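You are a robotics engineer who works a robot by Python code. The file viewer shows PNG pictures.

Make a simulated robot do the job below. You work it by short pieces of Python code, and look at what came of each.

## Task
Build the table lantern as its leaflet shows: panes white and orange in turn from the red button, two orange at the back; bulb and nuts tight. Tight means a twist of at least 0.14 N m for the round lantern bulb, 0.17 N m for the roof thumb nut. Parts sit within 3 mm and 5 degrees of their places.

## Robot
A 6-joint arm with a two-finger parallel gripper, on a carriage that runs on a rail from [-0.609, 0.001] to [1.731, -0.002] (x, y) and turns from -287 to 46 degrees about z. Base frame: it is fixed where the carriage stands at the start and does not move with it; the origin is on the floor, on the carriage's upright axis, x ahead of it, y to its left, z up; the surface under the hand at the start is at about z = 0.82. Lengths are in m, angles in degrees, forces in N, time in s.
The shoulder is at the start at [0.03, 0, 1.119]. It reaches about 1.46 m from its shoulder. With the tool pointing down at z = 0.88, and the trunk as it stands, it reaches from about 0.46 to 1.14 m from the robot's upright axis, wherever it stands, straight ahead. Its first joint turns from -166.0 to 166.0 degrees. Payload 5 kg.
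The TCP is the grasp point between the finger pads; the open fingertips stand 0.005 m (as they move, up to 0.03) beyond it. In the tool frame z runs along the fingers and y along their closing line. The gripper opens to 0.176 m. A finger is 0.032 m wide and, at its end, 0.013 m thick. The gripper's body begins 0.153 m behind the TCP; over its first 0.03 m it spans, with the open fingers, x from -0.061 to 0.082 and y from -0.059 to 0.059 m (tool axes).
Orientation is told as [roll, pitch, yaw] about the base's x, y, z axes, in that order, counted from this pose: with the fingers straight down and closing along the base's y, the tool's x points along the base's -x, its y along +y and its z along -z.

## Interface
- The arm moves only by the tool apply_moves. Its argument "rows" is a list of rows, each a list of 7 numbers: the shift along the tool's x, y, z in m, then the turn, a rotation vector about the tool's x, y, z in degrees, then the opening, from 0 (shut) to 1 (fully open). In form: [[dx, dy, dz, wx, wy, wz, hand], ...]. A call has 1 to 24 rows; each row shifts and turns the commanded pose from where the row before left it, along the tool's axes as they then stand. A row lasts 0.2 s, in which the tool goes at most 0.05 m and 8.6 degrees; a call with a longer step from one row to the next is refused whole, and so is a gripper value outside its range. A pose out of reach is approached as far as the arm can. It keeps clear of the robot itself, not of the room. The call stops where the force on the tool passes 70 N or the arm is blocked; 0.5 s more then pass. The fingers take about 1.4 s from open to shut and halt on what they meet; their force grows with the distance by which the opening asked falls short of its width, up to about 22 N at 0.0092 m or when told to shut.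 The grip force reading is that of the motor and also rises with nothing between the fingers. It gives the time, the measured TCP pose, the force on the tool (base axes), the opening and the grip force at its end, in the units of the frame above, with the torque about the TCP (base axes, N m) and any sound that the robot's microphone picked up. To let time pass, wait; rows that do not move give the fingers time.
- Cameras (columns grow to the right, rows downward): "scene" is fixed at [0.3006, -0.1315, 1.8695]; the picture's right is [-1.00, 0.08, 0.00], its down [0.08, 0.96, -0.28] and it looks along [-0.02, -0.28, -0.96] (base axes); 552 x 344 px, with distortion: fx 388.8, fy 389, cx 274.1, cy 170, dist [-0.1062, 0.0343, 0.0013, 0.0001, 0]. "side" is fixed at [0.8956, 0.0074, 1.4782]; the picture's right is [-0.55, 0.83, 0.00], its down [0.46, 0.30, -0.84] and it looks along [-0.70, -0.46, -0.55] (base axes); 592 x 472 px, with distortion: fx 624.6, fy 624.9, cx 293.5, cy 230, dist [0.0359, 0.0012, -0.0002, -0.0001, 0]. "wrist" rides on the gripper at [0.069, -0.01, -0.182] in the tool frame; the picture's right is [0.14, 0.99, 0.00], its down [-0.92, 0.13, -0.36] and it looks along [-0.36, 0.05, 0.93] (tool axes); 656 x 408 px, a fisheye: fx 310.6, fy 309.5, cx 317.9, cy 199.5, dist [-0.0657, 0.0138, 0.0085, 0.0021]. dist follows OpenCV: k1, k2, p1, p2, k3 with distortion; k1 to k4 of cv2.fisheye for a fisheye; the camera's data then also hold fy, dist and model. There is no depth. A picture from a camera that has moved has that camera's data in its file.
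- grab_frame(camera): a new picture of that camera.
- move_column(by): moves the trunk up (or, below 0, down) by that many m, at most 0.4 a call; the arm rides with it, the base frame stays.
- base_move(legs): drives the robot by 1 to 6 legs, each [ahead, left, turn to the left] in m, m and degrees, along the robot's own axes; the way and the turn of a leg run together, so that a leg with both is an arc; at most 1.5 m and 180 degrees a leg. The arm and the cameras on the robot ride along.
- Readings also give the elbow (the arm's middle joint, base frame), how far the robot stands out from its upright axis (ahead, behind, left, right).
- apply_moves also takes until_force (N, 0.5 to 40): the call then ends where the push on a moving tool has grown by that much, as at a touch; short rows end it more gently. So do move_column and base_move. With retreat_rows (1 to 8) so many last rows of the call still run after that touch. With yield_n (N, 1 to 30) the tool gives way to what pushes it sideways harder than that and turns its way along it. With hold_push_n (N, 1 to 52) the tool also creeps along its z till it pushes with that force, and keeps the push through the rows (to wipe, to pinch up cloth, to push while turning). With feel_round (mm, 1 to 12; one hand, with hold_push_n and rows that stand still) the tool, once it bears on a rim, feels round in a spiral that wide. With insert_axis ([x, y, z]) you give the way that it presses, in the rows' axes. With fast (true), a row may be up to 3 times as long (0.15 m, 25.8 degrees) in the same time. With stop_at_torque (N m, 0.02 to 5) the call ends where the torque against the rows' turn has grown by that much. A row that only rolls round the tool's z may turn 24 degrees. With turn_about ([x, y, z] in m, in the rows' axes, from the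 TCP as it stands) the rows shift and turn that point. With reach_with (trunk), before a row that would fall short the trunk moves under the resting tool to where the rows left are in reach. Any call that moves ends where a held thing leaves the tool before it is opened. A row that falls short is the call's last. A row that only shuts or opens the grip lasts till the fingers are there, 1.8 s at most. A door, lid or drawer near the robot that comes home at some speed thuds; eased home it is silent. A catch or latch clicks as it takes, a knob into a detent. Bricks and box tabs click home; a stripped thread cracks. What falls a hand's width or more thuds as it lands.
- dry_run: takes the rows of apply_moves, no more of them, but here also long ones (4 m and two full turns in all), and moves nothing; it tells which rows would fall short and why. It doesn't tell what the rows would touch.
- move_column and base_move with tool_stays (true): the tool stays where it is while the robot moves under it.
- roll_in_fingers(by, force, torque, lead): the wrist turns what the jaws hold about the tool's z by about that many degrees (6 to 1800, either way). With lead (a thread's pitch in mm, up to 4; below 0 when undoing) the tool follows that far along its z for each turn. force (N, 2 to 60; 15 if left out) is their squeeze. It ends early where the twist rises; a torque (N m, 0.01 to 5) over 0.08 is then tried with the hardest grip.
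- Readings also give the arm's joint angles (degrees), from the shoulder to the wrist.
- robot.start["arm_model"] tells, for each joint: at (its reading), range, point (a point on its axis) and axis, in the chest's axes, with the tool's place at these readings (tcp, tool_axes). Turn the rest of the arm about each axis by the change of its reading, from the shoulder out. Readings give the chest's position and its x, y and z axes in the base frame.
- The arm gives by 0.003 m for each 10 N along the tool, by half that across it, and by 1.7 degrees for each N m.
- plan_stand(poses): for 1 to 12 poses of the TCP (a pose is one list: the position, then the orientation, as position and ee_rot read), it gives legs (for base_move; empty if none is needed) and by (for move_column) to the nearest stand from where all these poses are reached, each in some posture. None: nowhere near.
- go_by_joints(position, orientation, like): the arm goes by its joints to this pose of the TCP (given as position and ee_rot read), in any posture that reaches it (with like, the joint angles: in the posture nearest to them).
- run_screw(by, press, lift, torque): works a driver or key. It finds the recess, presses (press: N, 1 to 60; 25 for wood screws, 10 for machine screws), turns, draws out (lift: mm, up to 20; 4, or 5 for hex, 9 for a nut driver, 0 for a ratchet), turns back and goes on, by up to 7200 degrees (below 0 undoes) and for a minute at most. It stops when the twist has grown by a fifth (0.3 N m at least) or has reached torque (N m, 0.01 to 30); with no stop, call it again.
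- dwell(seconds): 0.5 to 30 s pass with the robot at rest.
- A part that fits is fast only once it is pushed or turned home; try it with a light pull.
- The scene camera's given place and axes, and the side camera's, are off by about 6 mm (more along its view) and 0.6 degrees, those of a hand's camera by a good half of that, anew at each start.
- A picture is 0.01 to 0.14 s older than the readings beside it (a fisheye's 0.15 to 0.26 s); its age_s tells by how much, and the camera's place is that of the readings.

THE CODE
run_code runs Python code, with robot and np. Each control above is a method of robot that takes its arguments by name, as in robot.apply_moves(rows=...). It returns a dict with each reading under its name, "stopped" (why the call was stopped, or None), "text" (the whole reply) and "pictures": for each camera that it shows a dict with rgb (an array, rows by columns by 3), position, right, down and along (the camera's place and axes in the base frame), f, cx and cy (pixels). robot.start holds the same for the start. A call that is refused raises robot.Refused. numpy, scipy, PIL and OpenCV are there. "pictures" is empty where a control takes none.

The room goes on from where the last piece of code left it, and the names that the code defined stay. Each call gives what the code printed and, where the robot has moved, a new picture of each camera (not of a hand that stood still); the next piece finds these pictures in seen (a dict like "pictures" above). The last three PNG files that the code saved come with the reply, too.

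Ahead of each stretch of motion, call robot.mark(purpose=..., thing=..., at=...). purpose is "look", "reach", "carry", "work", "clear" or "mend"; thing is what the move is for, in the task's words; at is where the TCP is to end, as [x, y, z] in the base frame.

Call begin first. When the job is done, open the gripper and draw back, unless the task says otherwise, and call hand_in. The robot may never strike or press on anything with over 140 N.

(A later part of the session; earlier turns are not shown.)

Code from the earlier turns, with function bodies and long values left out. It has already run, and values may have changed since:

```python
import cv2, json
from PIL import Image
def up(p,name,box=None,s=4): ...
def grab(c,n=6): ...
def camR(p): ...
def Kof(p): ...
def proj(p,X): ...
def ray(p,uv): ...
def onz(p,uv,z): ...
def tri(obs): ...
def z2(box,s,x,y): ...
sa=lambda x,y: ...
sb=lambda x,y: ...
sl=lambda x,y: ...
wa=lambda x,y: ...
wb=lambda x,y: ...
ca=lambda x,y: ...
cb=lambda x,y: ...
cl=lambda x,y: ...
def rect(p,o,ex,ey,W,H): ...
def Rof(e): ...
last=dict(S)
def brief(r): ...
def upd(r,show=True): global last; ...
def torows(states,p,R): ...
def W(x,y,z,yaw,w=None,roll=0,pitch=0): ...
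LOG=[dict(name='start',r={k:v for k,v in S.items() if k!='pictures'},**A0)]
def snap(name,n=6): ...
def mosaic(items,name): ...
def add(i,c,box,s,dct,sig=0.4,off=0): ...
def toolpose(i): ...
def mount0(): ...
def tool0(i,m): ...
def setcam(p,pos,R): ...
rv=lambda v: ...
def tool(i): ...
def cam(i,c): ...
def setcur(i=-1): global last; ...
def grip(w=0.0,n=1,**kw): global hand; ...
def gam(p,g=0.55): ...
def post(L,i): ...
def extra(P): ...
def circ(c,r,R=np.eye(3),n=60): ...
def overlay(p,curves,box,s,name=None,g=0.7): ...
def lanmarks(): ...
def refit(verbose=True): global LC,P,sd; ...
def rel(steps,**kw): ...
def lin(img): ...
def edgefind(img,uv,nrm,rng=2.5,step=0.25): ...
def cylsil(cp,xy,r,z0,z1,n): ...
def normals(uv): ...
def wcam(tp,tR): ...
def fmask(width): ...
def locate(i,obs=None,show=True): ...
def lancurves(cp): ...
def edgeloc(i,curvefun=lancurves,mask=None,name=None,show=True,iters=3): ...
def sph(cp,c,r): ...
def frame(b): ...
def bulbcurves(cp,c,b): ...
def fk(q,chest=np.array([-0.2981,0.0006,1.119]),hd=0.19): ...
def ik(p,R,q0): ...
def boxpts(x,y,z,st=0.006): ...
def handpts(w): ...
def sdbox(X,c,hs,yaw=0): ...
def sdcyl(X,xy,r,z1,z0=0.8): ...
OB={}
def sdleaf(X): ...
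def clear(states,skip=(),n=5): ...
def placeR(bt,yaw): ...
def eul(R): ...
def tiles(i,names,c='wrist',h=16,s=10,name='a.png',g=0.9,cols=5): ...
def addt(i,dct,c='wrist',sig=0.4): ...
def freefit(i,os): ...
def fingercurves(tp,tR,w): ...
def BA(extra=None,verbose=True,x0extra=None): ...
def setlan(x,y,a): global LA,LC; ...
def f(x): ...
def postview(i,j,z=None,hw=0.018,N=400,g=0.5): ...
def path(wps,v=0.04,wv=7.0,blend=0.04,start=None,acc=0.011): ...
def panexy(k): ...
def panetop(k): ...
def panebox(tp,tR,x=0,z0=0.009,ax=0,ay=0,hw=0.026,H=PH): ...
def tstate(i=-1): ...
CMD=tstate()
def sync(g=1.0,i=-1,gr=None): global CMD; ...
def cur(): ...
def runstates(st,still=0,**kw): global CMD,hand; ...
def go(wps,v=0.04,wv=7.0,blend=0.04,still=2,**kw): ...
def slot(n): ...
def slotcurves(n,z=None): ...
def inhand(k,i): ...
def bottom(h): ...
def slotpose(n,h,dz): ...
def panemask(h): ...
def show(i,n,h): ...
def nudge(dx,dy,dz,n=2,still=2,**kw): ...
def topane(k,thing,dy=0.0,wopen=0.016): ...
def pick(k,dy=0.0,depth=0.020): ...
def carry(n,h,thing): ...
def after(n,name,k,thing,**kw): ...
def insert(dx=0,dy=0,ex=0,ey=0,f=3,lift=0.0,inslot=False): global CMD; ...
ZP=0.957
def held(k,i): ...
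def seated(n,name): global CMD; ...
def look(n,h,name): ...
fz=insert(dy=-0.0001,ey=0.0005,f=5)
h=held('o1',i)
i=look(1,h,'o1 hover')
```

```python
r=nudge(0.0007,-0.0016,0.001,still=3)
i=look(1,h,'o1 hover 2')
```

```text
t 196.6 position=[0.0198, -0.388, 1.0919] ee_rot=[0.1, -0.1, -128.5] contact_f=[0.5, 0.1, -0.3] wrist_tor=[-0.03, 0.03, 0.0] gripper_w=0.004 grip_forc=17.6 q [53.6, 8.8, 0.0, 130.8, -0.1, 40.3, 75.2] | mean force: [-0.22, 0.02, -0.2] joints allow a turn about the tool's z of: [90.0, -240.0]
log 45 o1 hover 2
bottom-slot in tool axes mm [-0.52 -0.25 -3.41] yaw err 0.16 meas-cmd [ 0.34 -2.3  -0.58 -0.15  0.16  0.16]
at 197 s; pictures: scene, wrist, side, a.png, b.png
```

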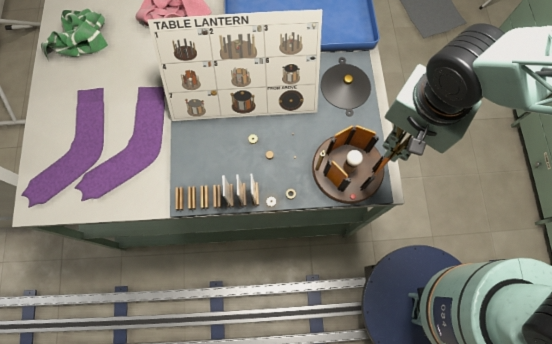

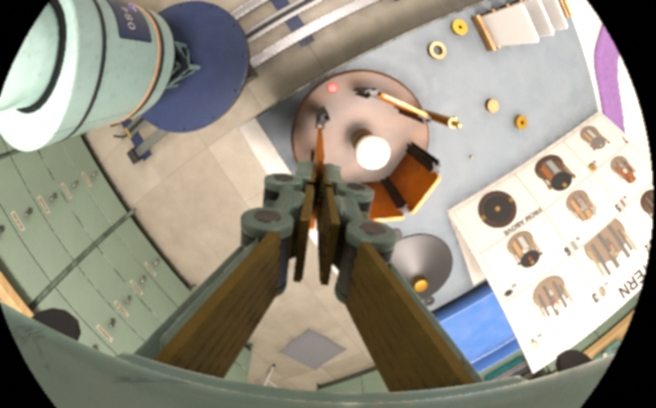

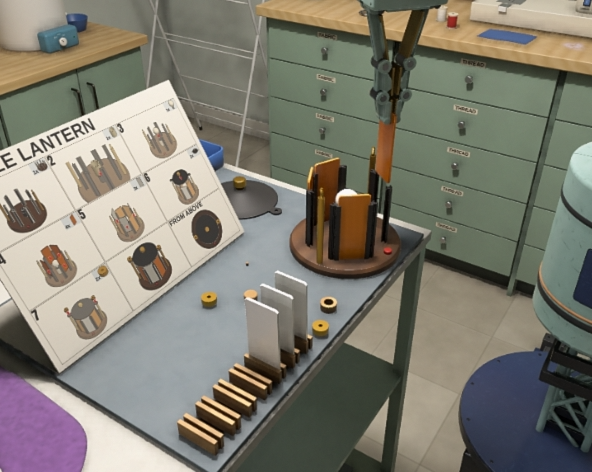

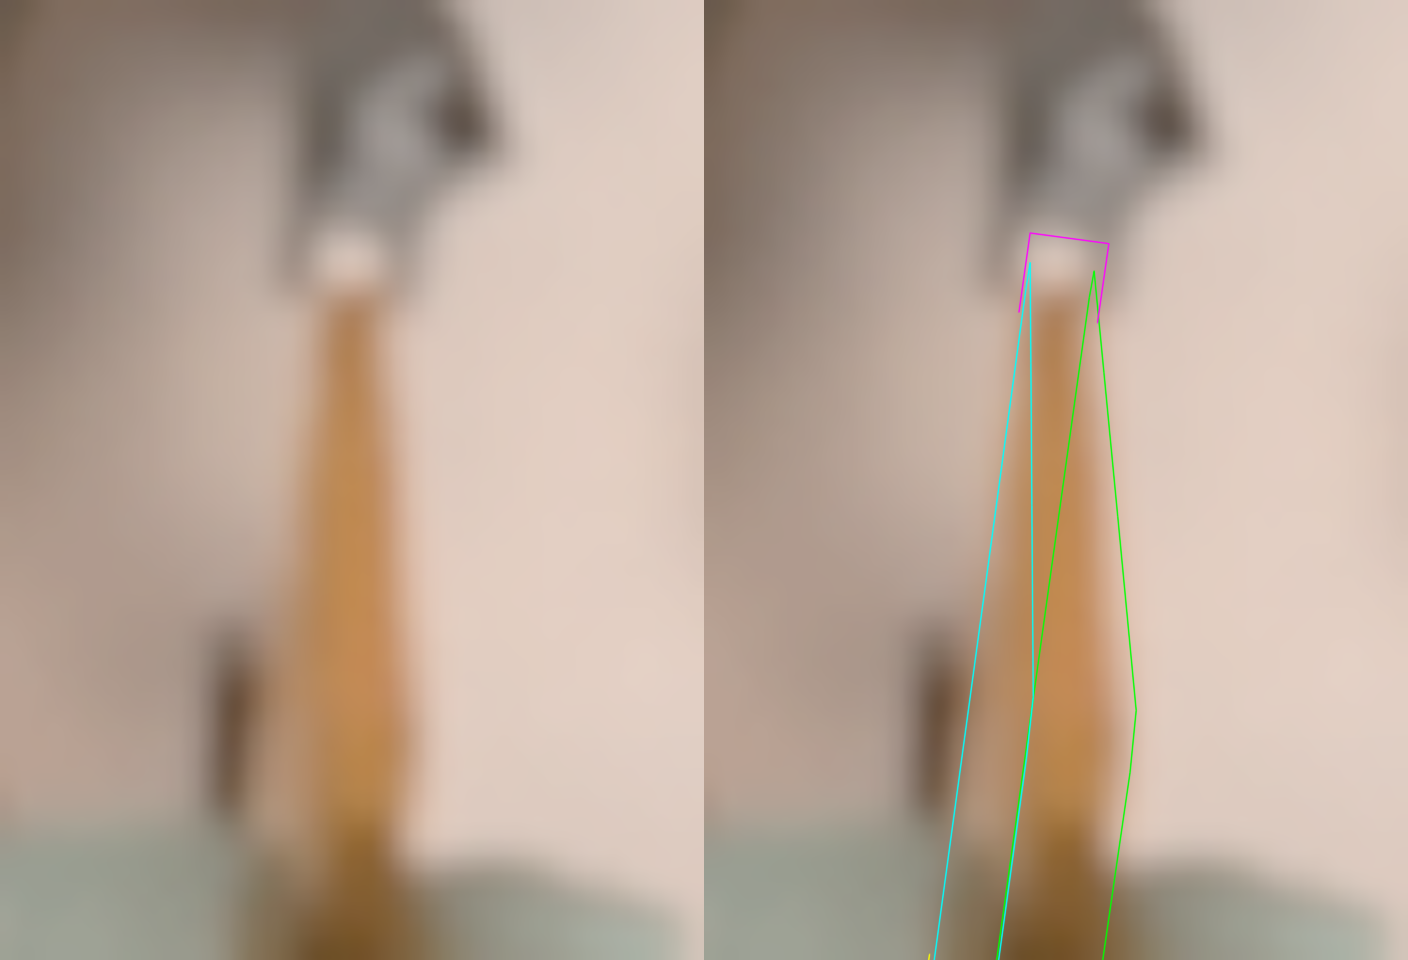

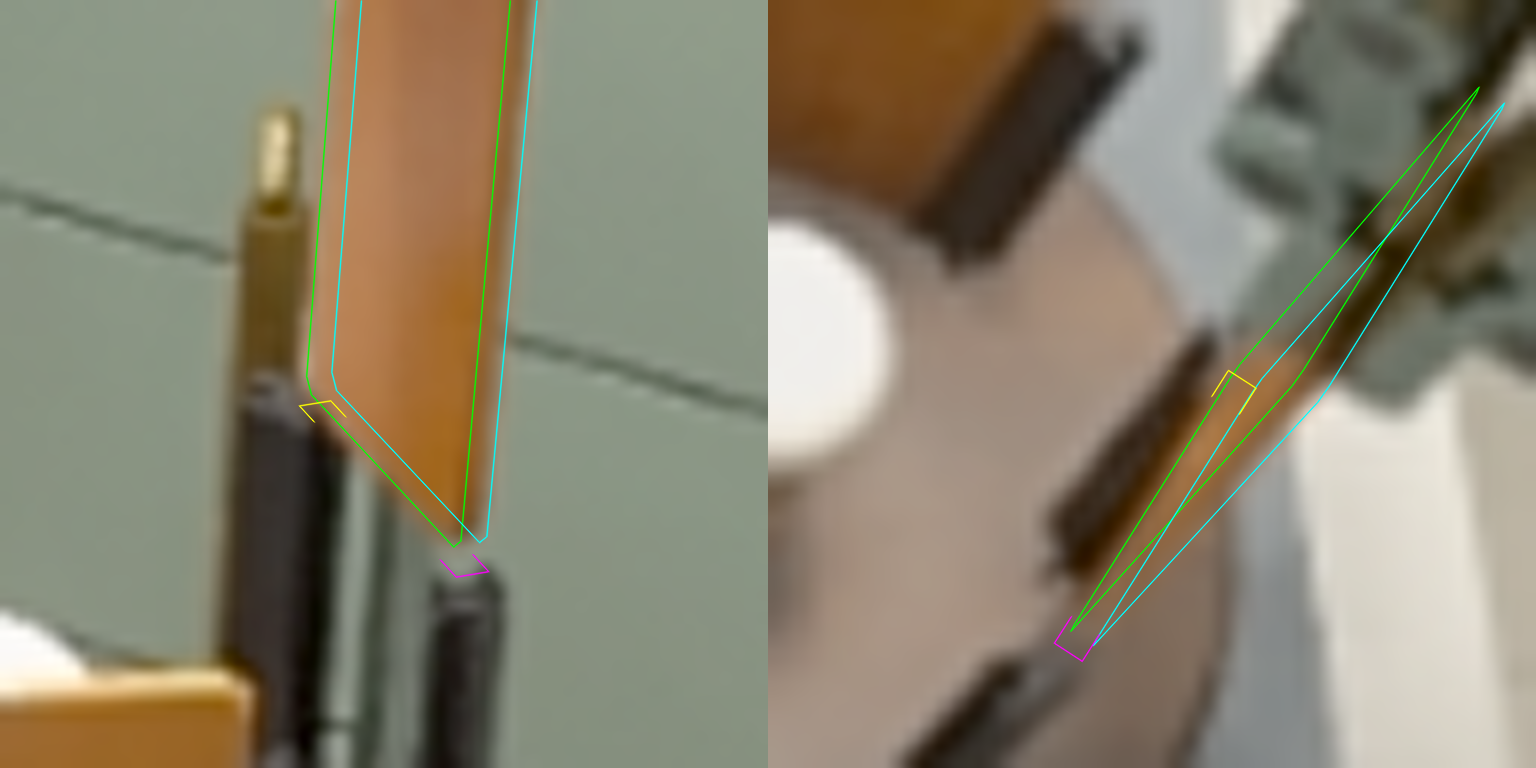

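```python
fz=insert(f=5)
if fz<0.852: after(1,'o1 seated','w3','white pane',dy=-0.004)
else: i=look(1,h,'o1 touch')
```

```text
t 201.0 position=[0.0196, -0.3856, 1.0141] ee_rot=[0.4, 0.3, -128.6] contact_f=[1.3, 3.0, -0.2] wrist_tor=[0.17, -0.05, 0.02] gripper_w=0.004 grip_forc=17.9 q [53.9, 14.9, 0.0, 135.7, 0.8, 29.2, 74.2] | joints allow a turn about the tool's z of: [90.0, -240.0] stopped in row 16: the force on the tool changed by as much as was asked; the commanded pose now lies on the row's line, as far along as the tool got
pane foot z 0.8823306089314666
log 46 o1 touch
bottom-slot in tool axes mm [ 0.83 -1.02 74.52] yaw err 0.17 meas-cmd [ 0.11 -1.19 -0.71  0.08  0.59  0.17]
at 201 s; pictures: scene, wrist, side, a.png, b.png
```

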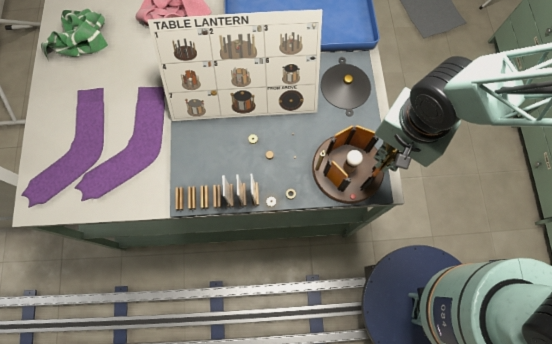

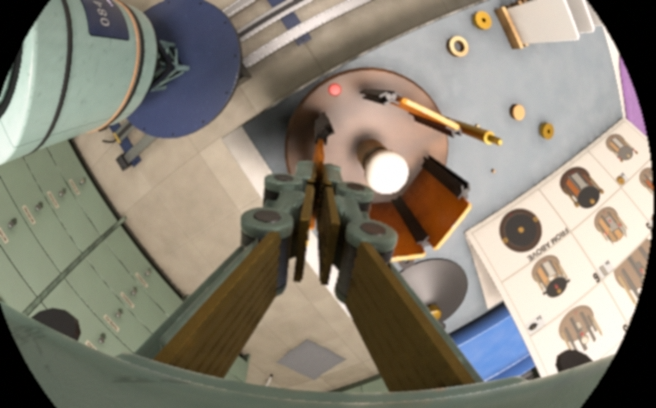

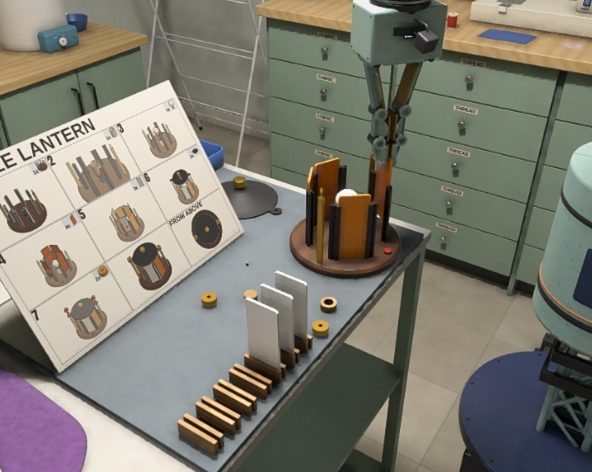

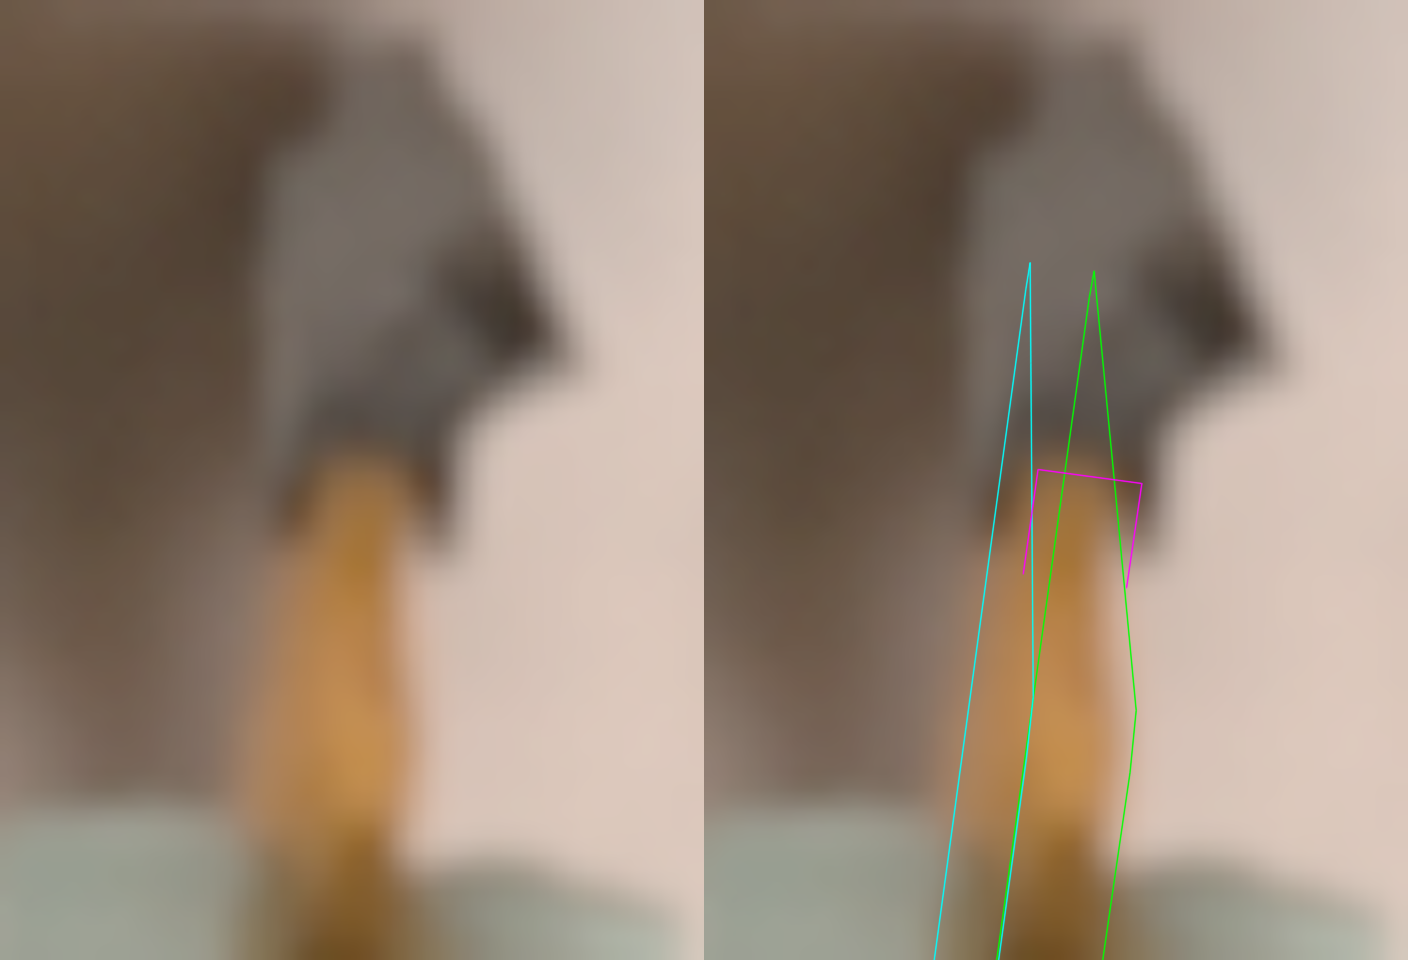

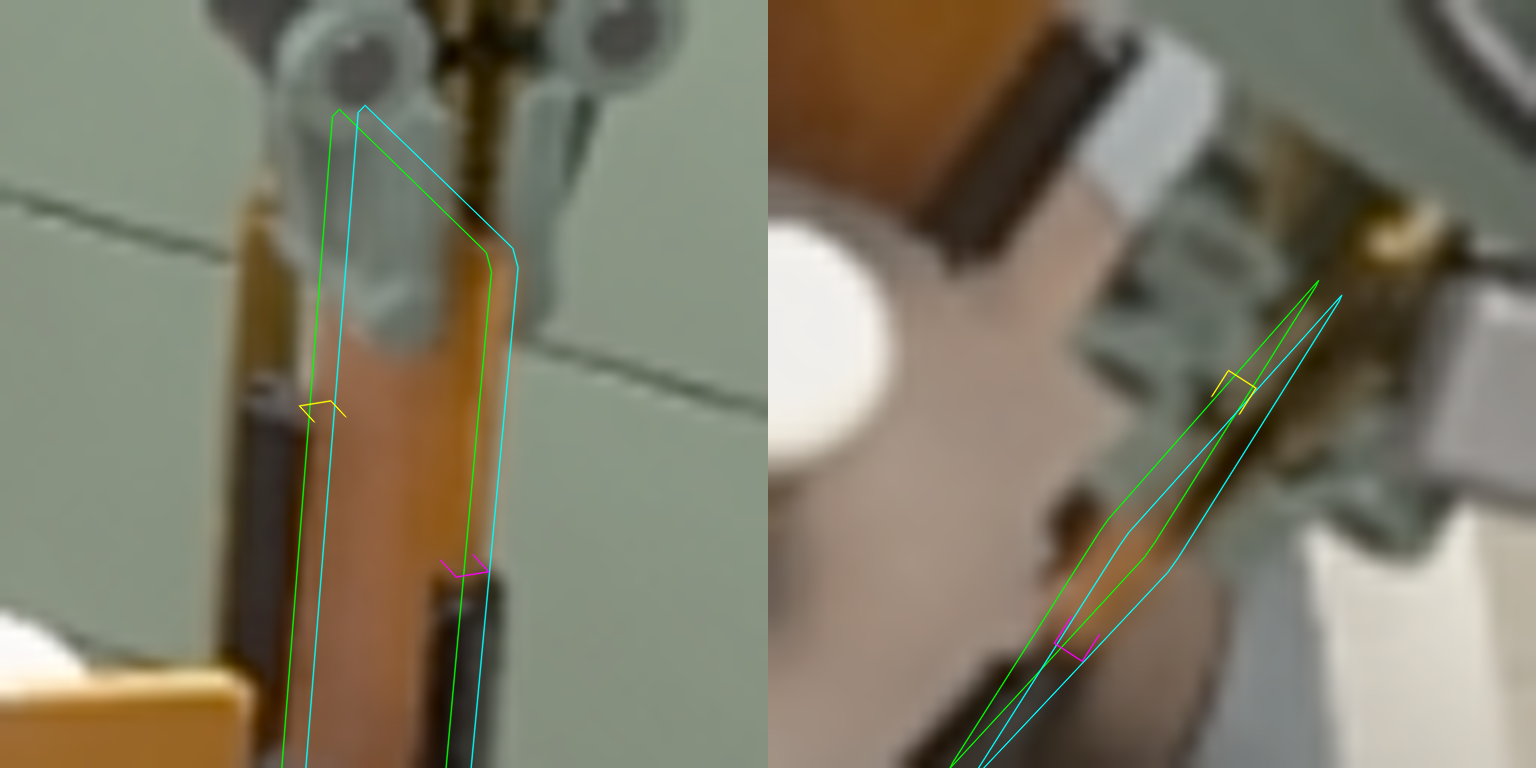

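```python
fz=insert(dx=0.0012,f=7,inslot=True)
if fz<0.852: after(1,'o1 seated','w3','white pane',dy=-0.004)
else: i=look(1,h,'o1 touch')
```

```text
t 203.3 position=[0.0212, -0.385, 0.9801] ee_rot=[0.4, -0.1, -128.5] contact_f=[0.2, -0.3, 1.1] wrist_tor=[-0.04, 0.03, -0.04] gripper_w=0.004 grip_forc=17.1 q [53.5, 18.0, 0.0, 137.4, 0.1, 24.1, 75.1] | joints allow a turn about the tool's z of: [90.0, -250.0] stopped in row 8: the force on the tool changed by as much as was asked; the commanded pose now lies on the row's line, as far along as the tool got
pane foot z 0.8483306089314666
log 47 o1 seated
meas-cmd mm [ 0.9 -1.4 -0.5] deg [0.2  0.22 0.14]
tool-slot [  1.2575  -0.082  -23.4292]
t 203.8 position=[0.0211, -0.3849, 0.98] ee_rot=[0.4, -0.1, -128.5] contact_f=[0.4, -0.9, 0.2] wrist_tor=[-0.02, -0.03, 0.01] gripper_w=0.0162 grip_forc=0.2 q [53.5, 18.0, 0.0, 137.5, 0.1, 24.1, 75.1] | mean force: [0.18, -0.27, 0.28] joints allow a turn about the tool's z of: [90.0, -250.0]
clear(mm): [('pane1', 5, 0), ('posts', 9, 0), ('w3', 15, 13), ('w2', 18, 13), ('rods', 35, 0)] of 14
t 207.2 position=[0.3325, -0.3722, 0.997] ee_rot=[0.0, -0.2, -90.0] contact_f=[0.1, -0.7, 0.0] wrist_tor=[-0.02, -0.03, 0.0] gripper_w=0.0162 grip_forc=0.0 q [31.9, 30.2, 0.0, 109.0, -0.3, 40.7, 58.6] | joints allow a turn about the tool's z of: [110.0, -230.0]
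log 48 over w3
meas-cmd mm [-0.5 -0.3 -0.4] deg [-0.08 -0.21 -0.05]
hover err [-0.4662 -0.3468]
at 207 s; pictures: scene, wrist, side, b.png, c.png
```

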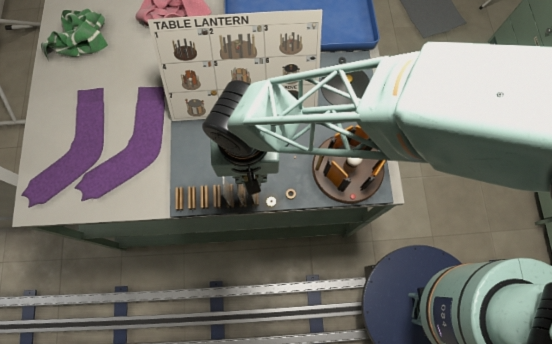

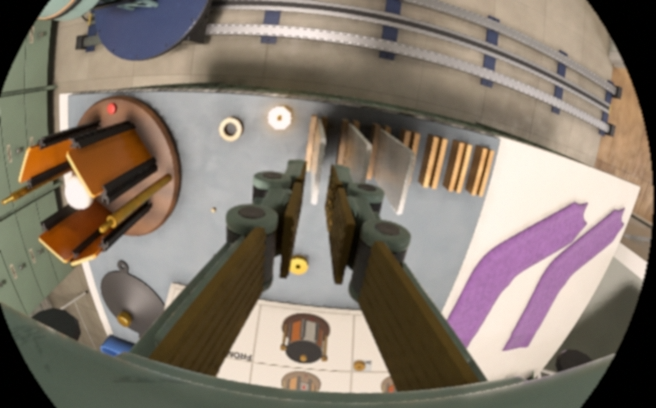

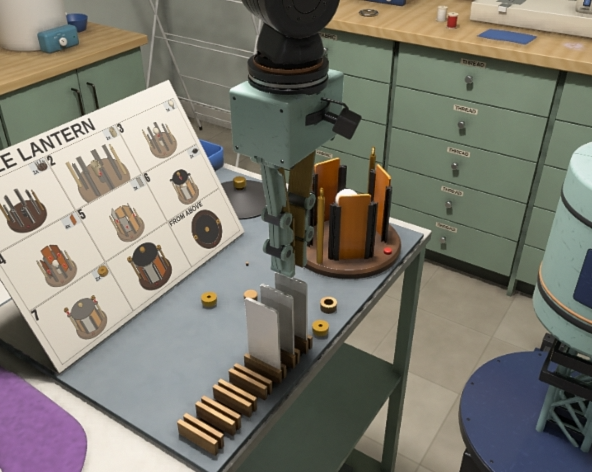

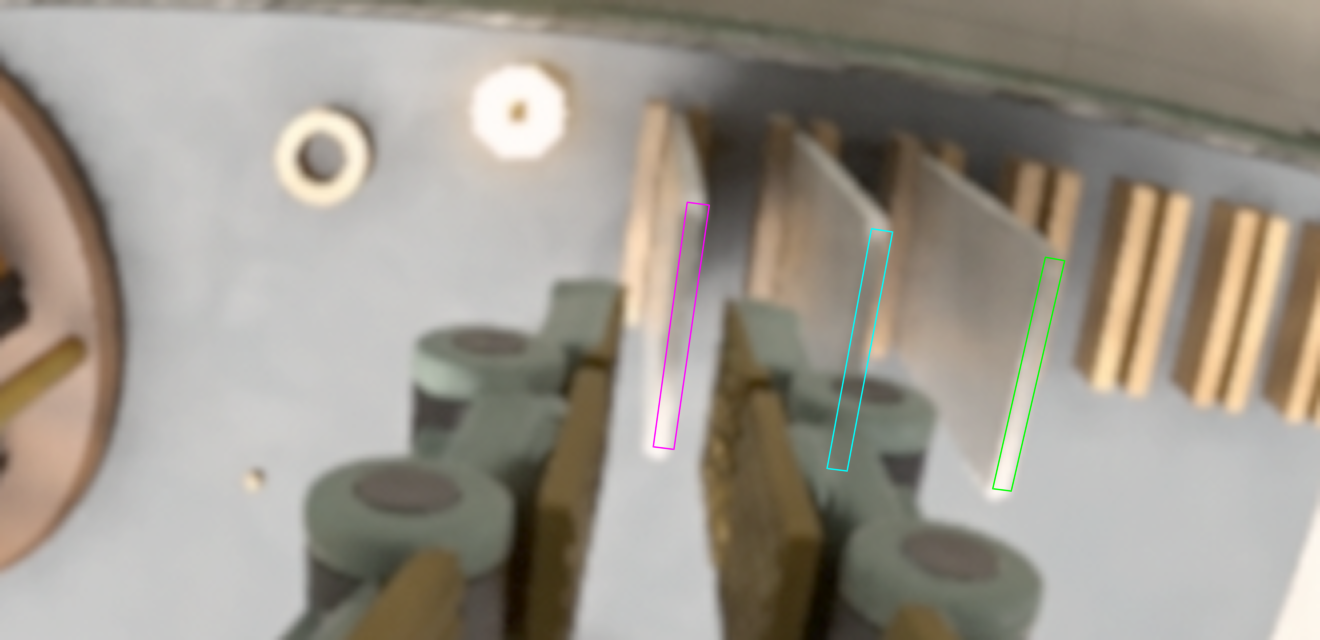

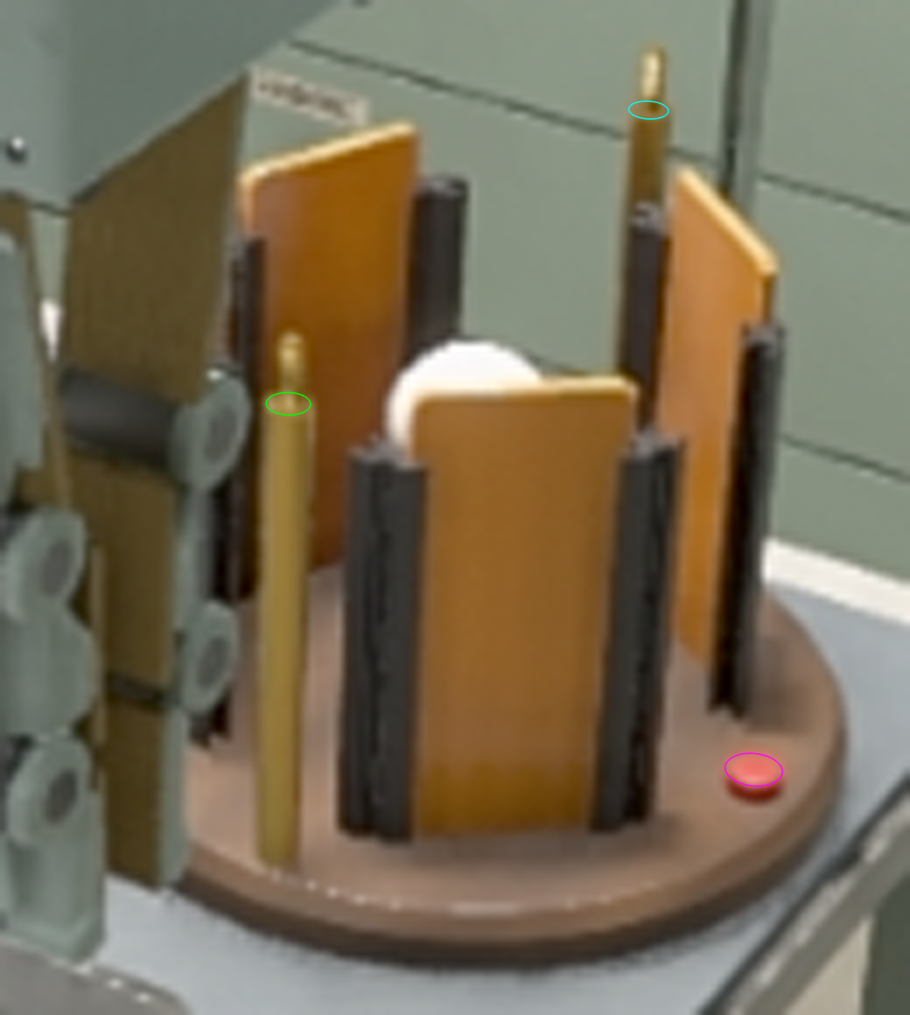

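```python
def carry(n,h,thing):
    c=cur(); hv=slotpose(n,h,0.005); hv[:3]+=Rof(hv[3:6])@[0.0005,0,0]; hi=hv.copy(); hi[2]=1.17; mid=hv.copy(); mid[2]+=0.028
    a=c.copy(); a[2]+=0.03; a[0]-=0.001; b=a.copy(); b[2]=1.17
    robot.mark(purpose='carry',thing=thing,at=[float(x) for x in slotpose(n,h,0.8485-ZP)[:3]])
    r=go([a,b,hi,mid],v=[0.02,0.045,0.045,0.015],blend=[0.005,0.055,0.03],still=0)
    if r['stopped']: return r
    snap('mid',1); sync(0.4,-1,0.0)
    return go([hv],v=0.008,still=3)
i=pick('w3',dy=-0.004,depth=0.016); assert 0.002<last['gripper_width']<0.0055
h=held('w3',i)
r=carry(2,h,'white pane')
i=look(2,h,'w3 hover')
```

```text
t 208.4 position=[0.3334, -0.3726, 0.9666] ee_rot=[0.0, -0.1, -90.0] contact_f=[0.3, -0.1, -0.1] wrist_tor=[-0.03, -0.01, 0.03] gripper_w=0.0162 grip_forc=0.1 q [31.9, 32.3, 0.0, 110.0, -0.3, 37.7, 58.6] | joints allow a turn about the tool's z of: [110.0, -230.0]
t 209.4 position=[0.3331, -0.3726, 0.9668] ee_rot=[-0.1, 0.4, -90.0] contact_f=[-0.2, -0.4, 0.0] wrist_tor=[0.01, 0.04, 0.05] gripper_w=0.0038 grip_forc=17.9 q [32.1, 32.4, 0.0, 109.8, 0.4, 38.1, 57.9] | mean force: [0.01, 0.39, 0.06] joints allow a turn about the tool's z of: [110.0, -230.0]
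log 49 grip w3
meas-cmd mm [ 0.6 -0.6 -0.2] deg [-0.11  0.33 -0.05]
{'x': np.float64(0.0045171810414599), 'z0': np.float64(0.011510471042830832), 'ax': 0.25, 'ay': np.float64(-0.1332706858075065)}
t 213.1 position=[0.0084, -0.4459, 1.1245] ee_rot=[0.2, 0.0, -77.2] contact_f=[0.1, 0.3, -0.5] wrist_tor=[-0.05, -0.05, -0.02] gripper_w=0.0038 grip_forc=17.9 q [58.6, 9.8, 0.0, 124.0, 0.3, 46.1, 18.6] | joints allow a turn about the tool's z of: [150.0, -190.0]
log 50 mid
meas-cmd mm [-0.1 -0.4 -0.7] deg [-0.06 -0.08  0.03]
t 214.6 position=[0.009, -0.447, 1.0965] ee_rot=[0.3, 0.1, -77.3] contact_f=[-0.5, 0.6, -1.0] wrist_tor=[0.01, 0.01, -0.05] gripper_w=0.0038 grip_forc=17.5 q [58.6, 11.6, 0.0, 125.9, 0.4, 42.5, 18.6] | mean force: [0.44, -0.3, -0.49] joints allow a turn about the tool's z of: [150.0, -190.0]
log 51 w3 hover
bottom-slot in tool axes mm [-1.44 -0.39 -4.82] yaw err -0.03 meas-cmd [-0.12 -1.86 -0.18  0.05 -0.07 -0.03]
at 215 s; pictures: scene, wrist, side, a.png, b.png
```

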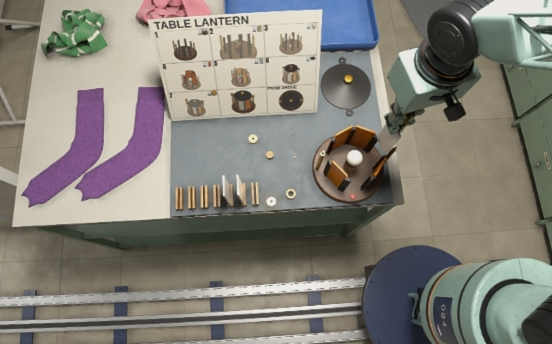

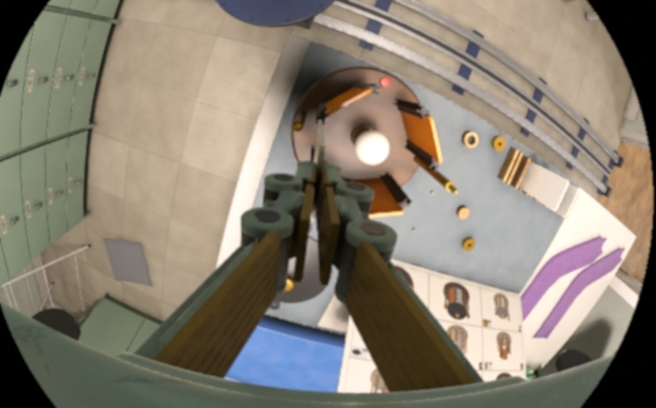

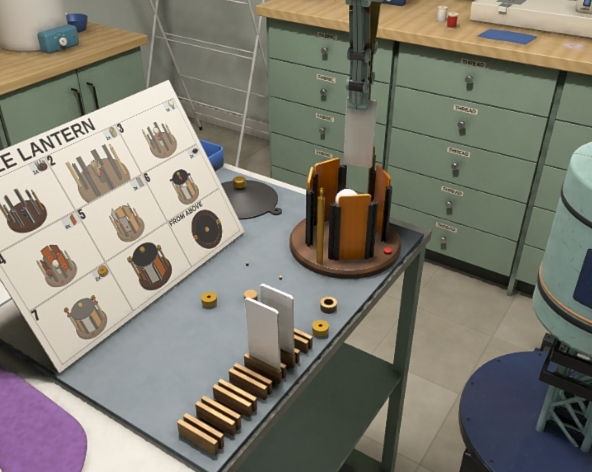

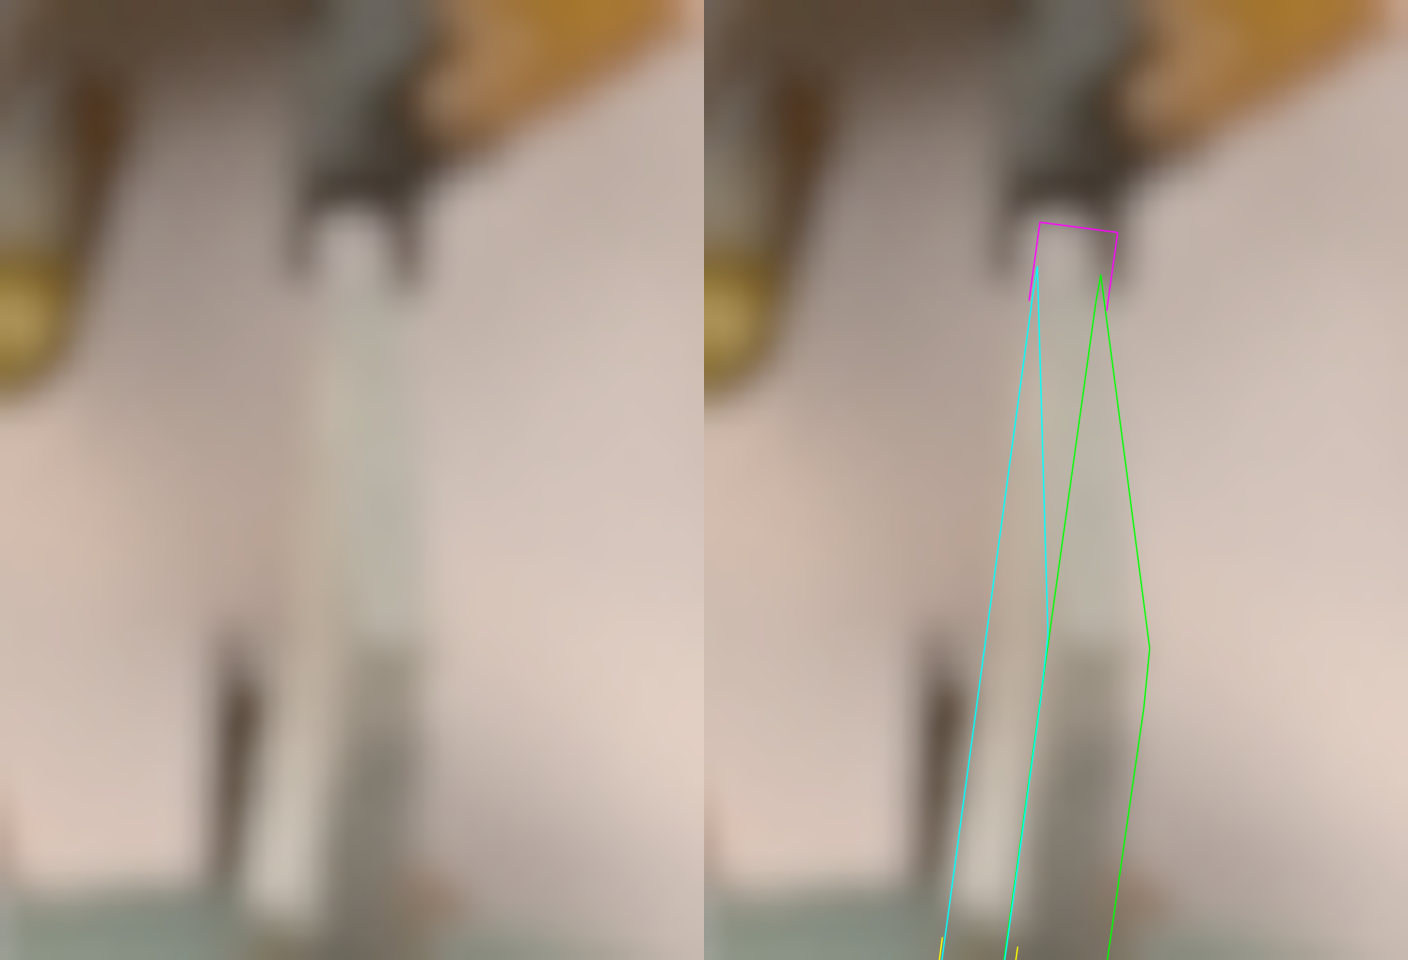

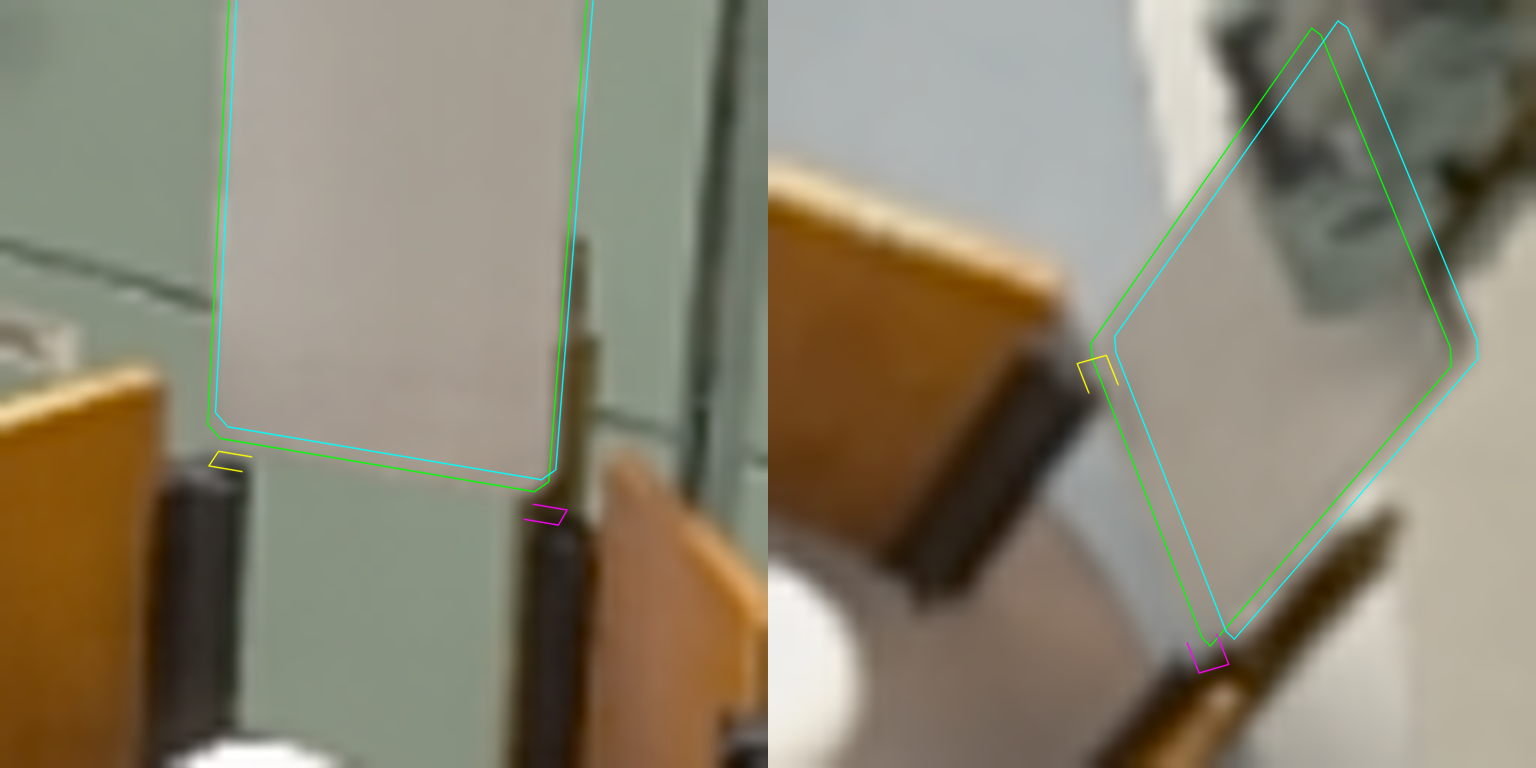

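```python
def chroma(i,h):
    tp,tR=tool(i); w=cam(i,'wrist'); u,v=np.round(proj(w,tp+tR@(bottom(h)+[0.026,0,0]))[0]).astype(int)
    a=w['rgb'][v-16:v+44,u-22:u+22].astype(float); ch=(a[...,0]+a[...,2]*0.6-1.6*a[...,1])/(a.sum(2)+30)
    lo,hi=np.percentile(ch[14:40,12:34],[1,99]); g=np.clip((ch-lo)/(hi-lo),0,1)*255
    g=cv2.resize(g.astype(np.uint8),None,fx=16,fy=16,interpolation=cv2.INTER_CUBIC)
    Image.fromarray(np.hstack([overlay(w,[],(u-22,v-16,u+22,v+44),16,g=.8),np.dstack([g]*3)])).save('c.png')
def look(n,h,name):
    d=snap(name,10); i=len(LOG)-1; show(i,n,h); chroma(i,h); return i
r=nudge(0.0015,-0.0002,0.002,still=3)
i=look(2,h,'w3 hover 2')
```

```text
t 215.7 position=[0.0075, -0.4454, 1.0956] ee_rot=[0.3, 0.1, -77.3] contact_f=[0.3, 0.5, -0.5] wrist_tor=[-0.04, 0.0, 0.0] gripper_w=0.0038 grip_forc=17.7 q [58.6, 11.6, 0.0, 126.2, 0.4, 42.2, 18.5] | mean force: [0.11, 0.15, -0.75] joints allow a turn about the tool's z of: [150.0, -190.0]
log 52 w3 hover 2
bottom-slot in tool axes mm [ 0.52 -1.06 -3.22] yaw err -0.04 meas-cmd [-0.66 -1.49  0.22  0.04 -0.08 -0.04]
at 216 s; pictures: scene, wrist, side, a.png, b.png, c.png
```

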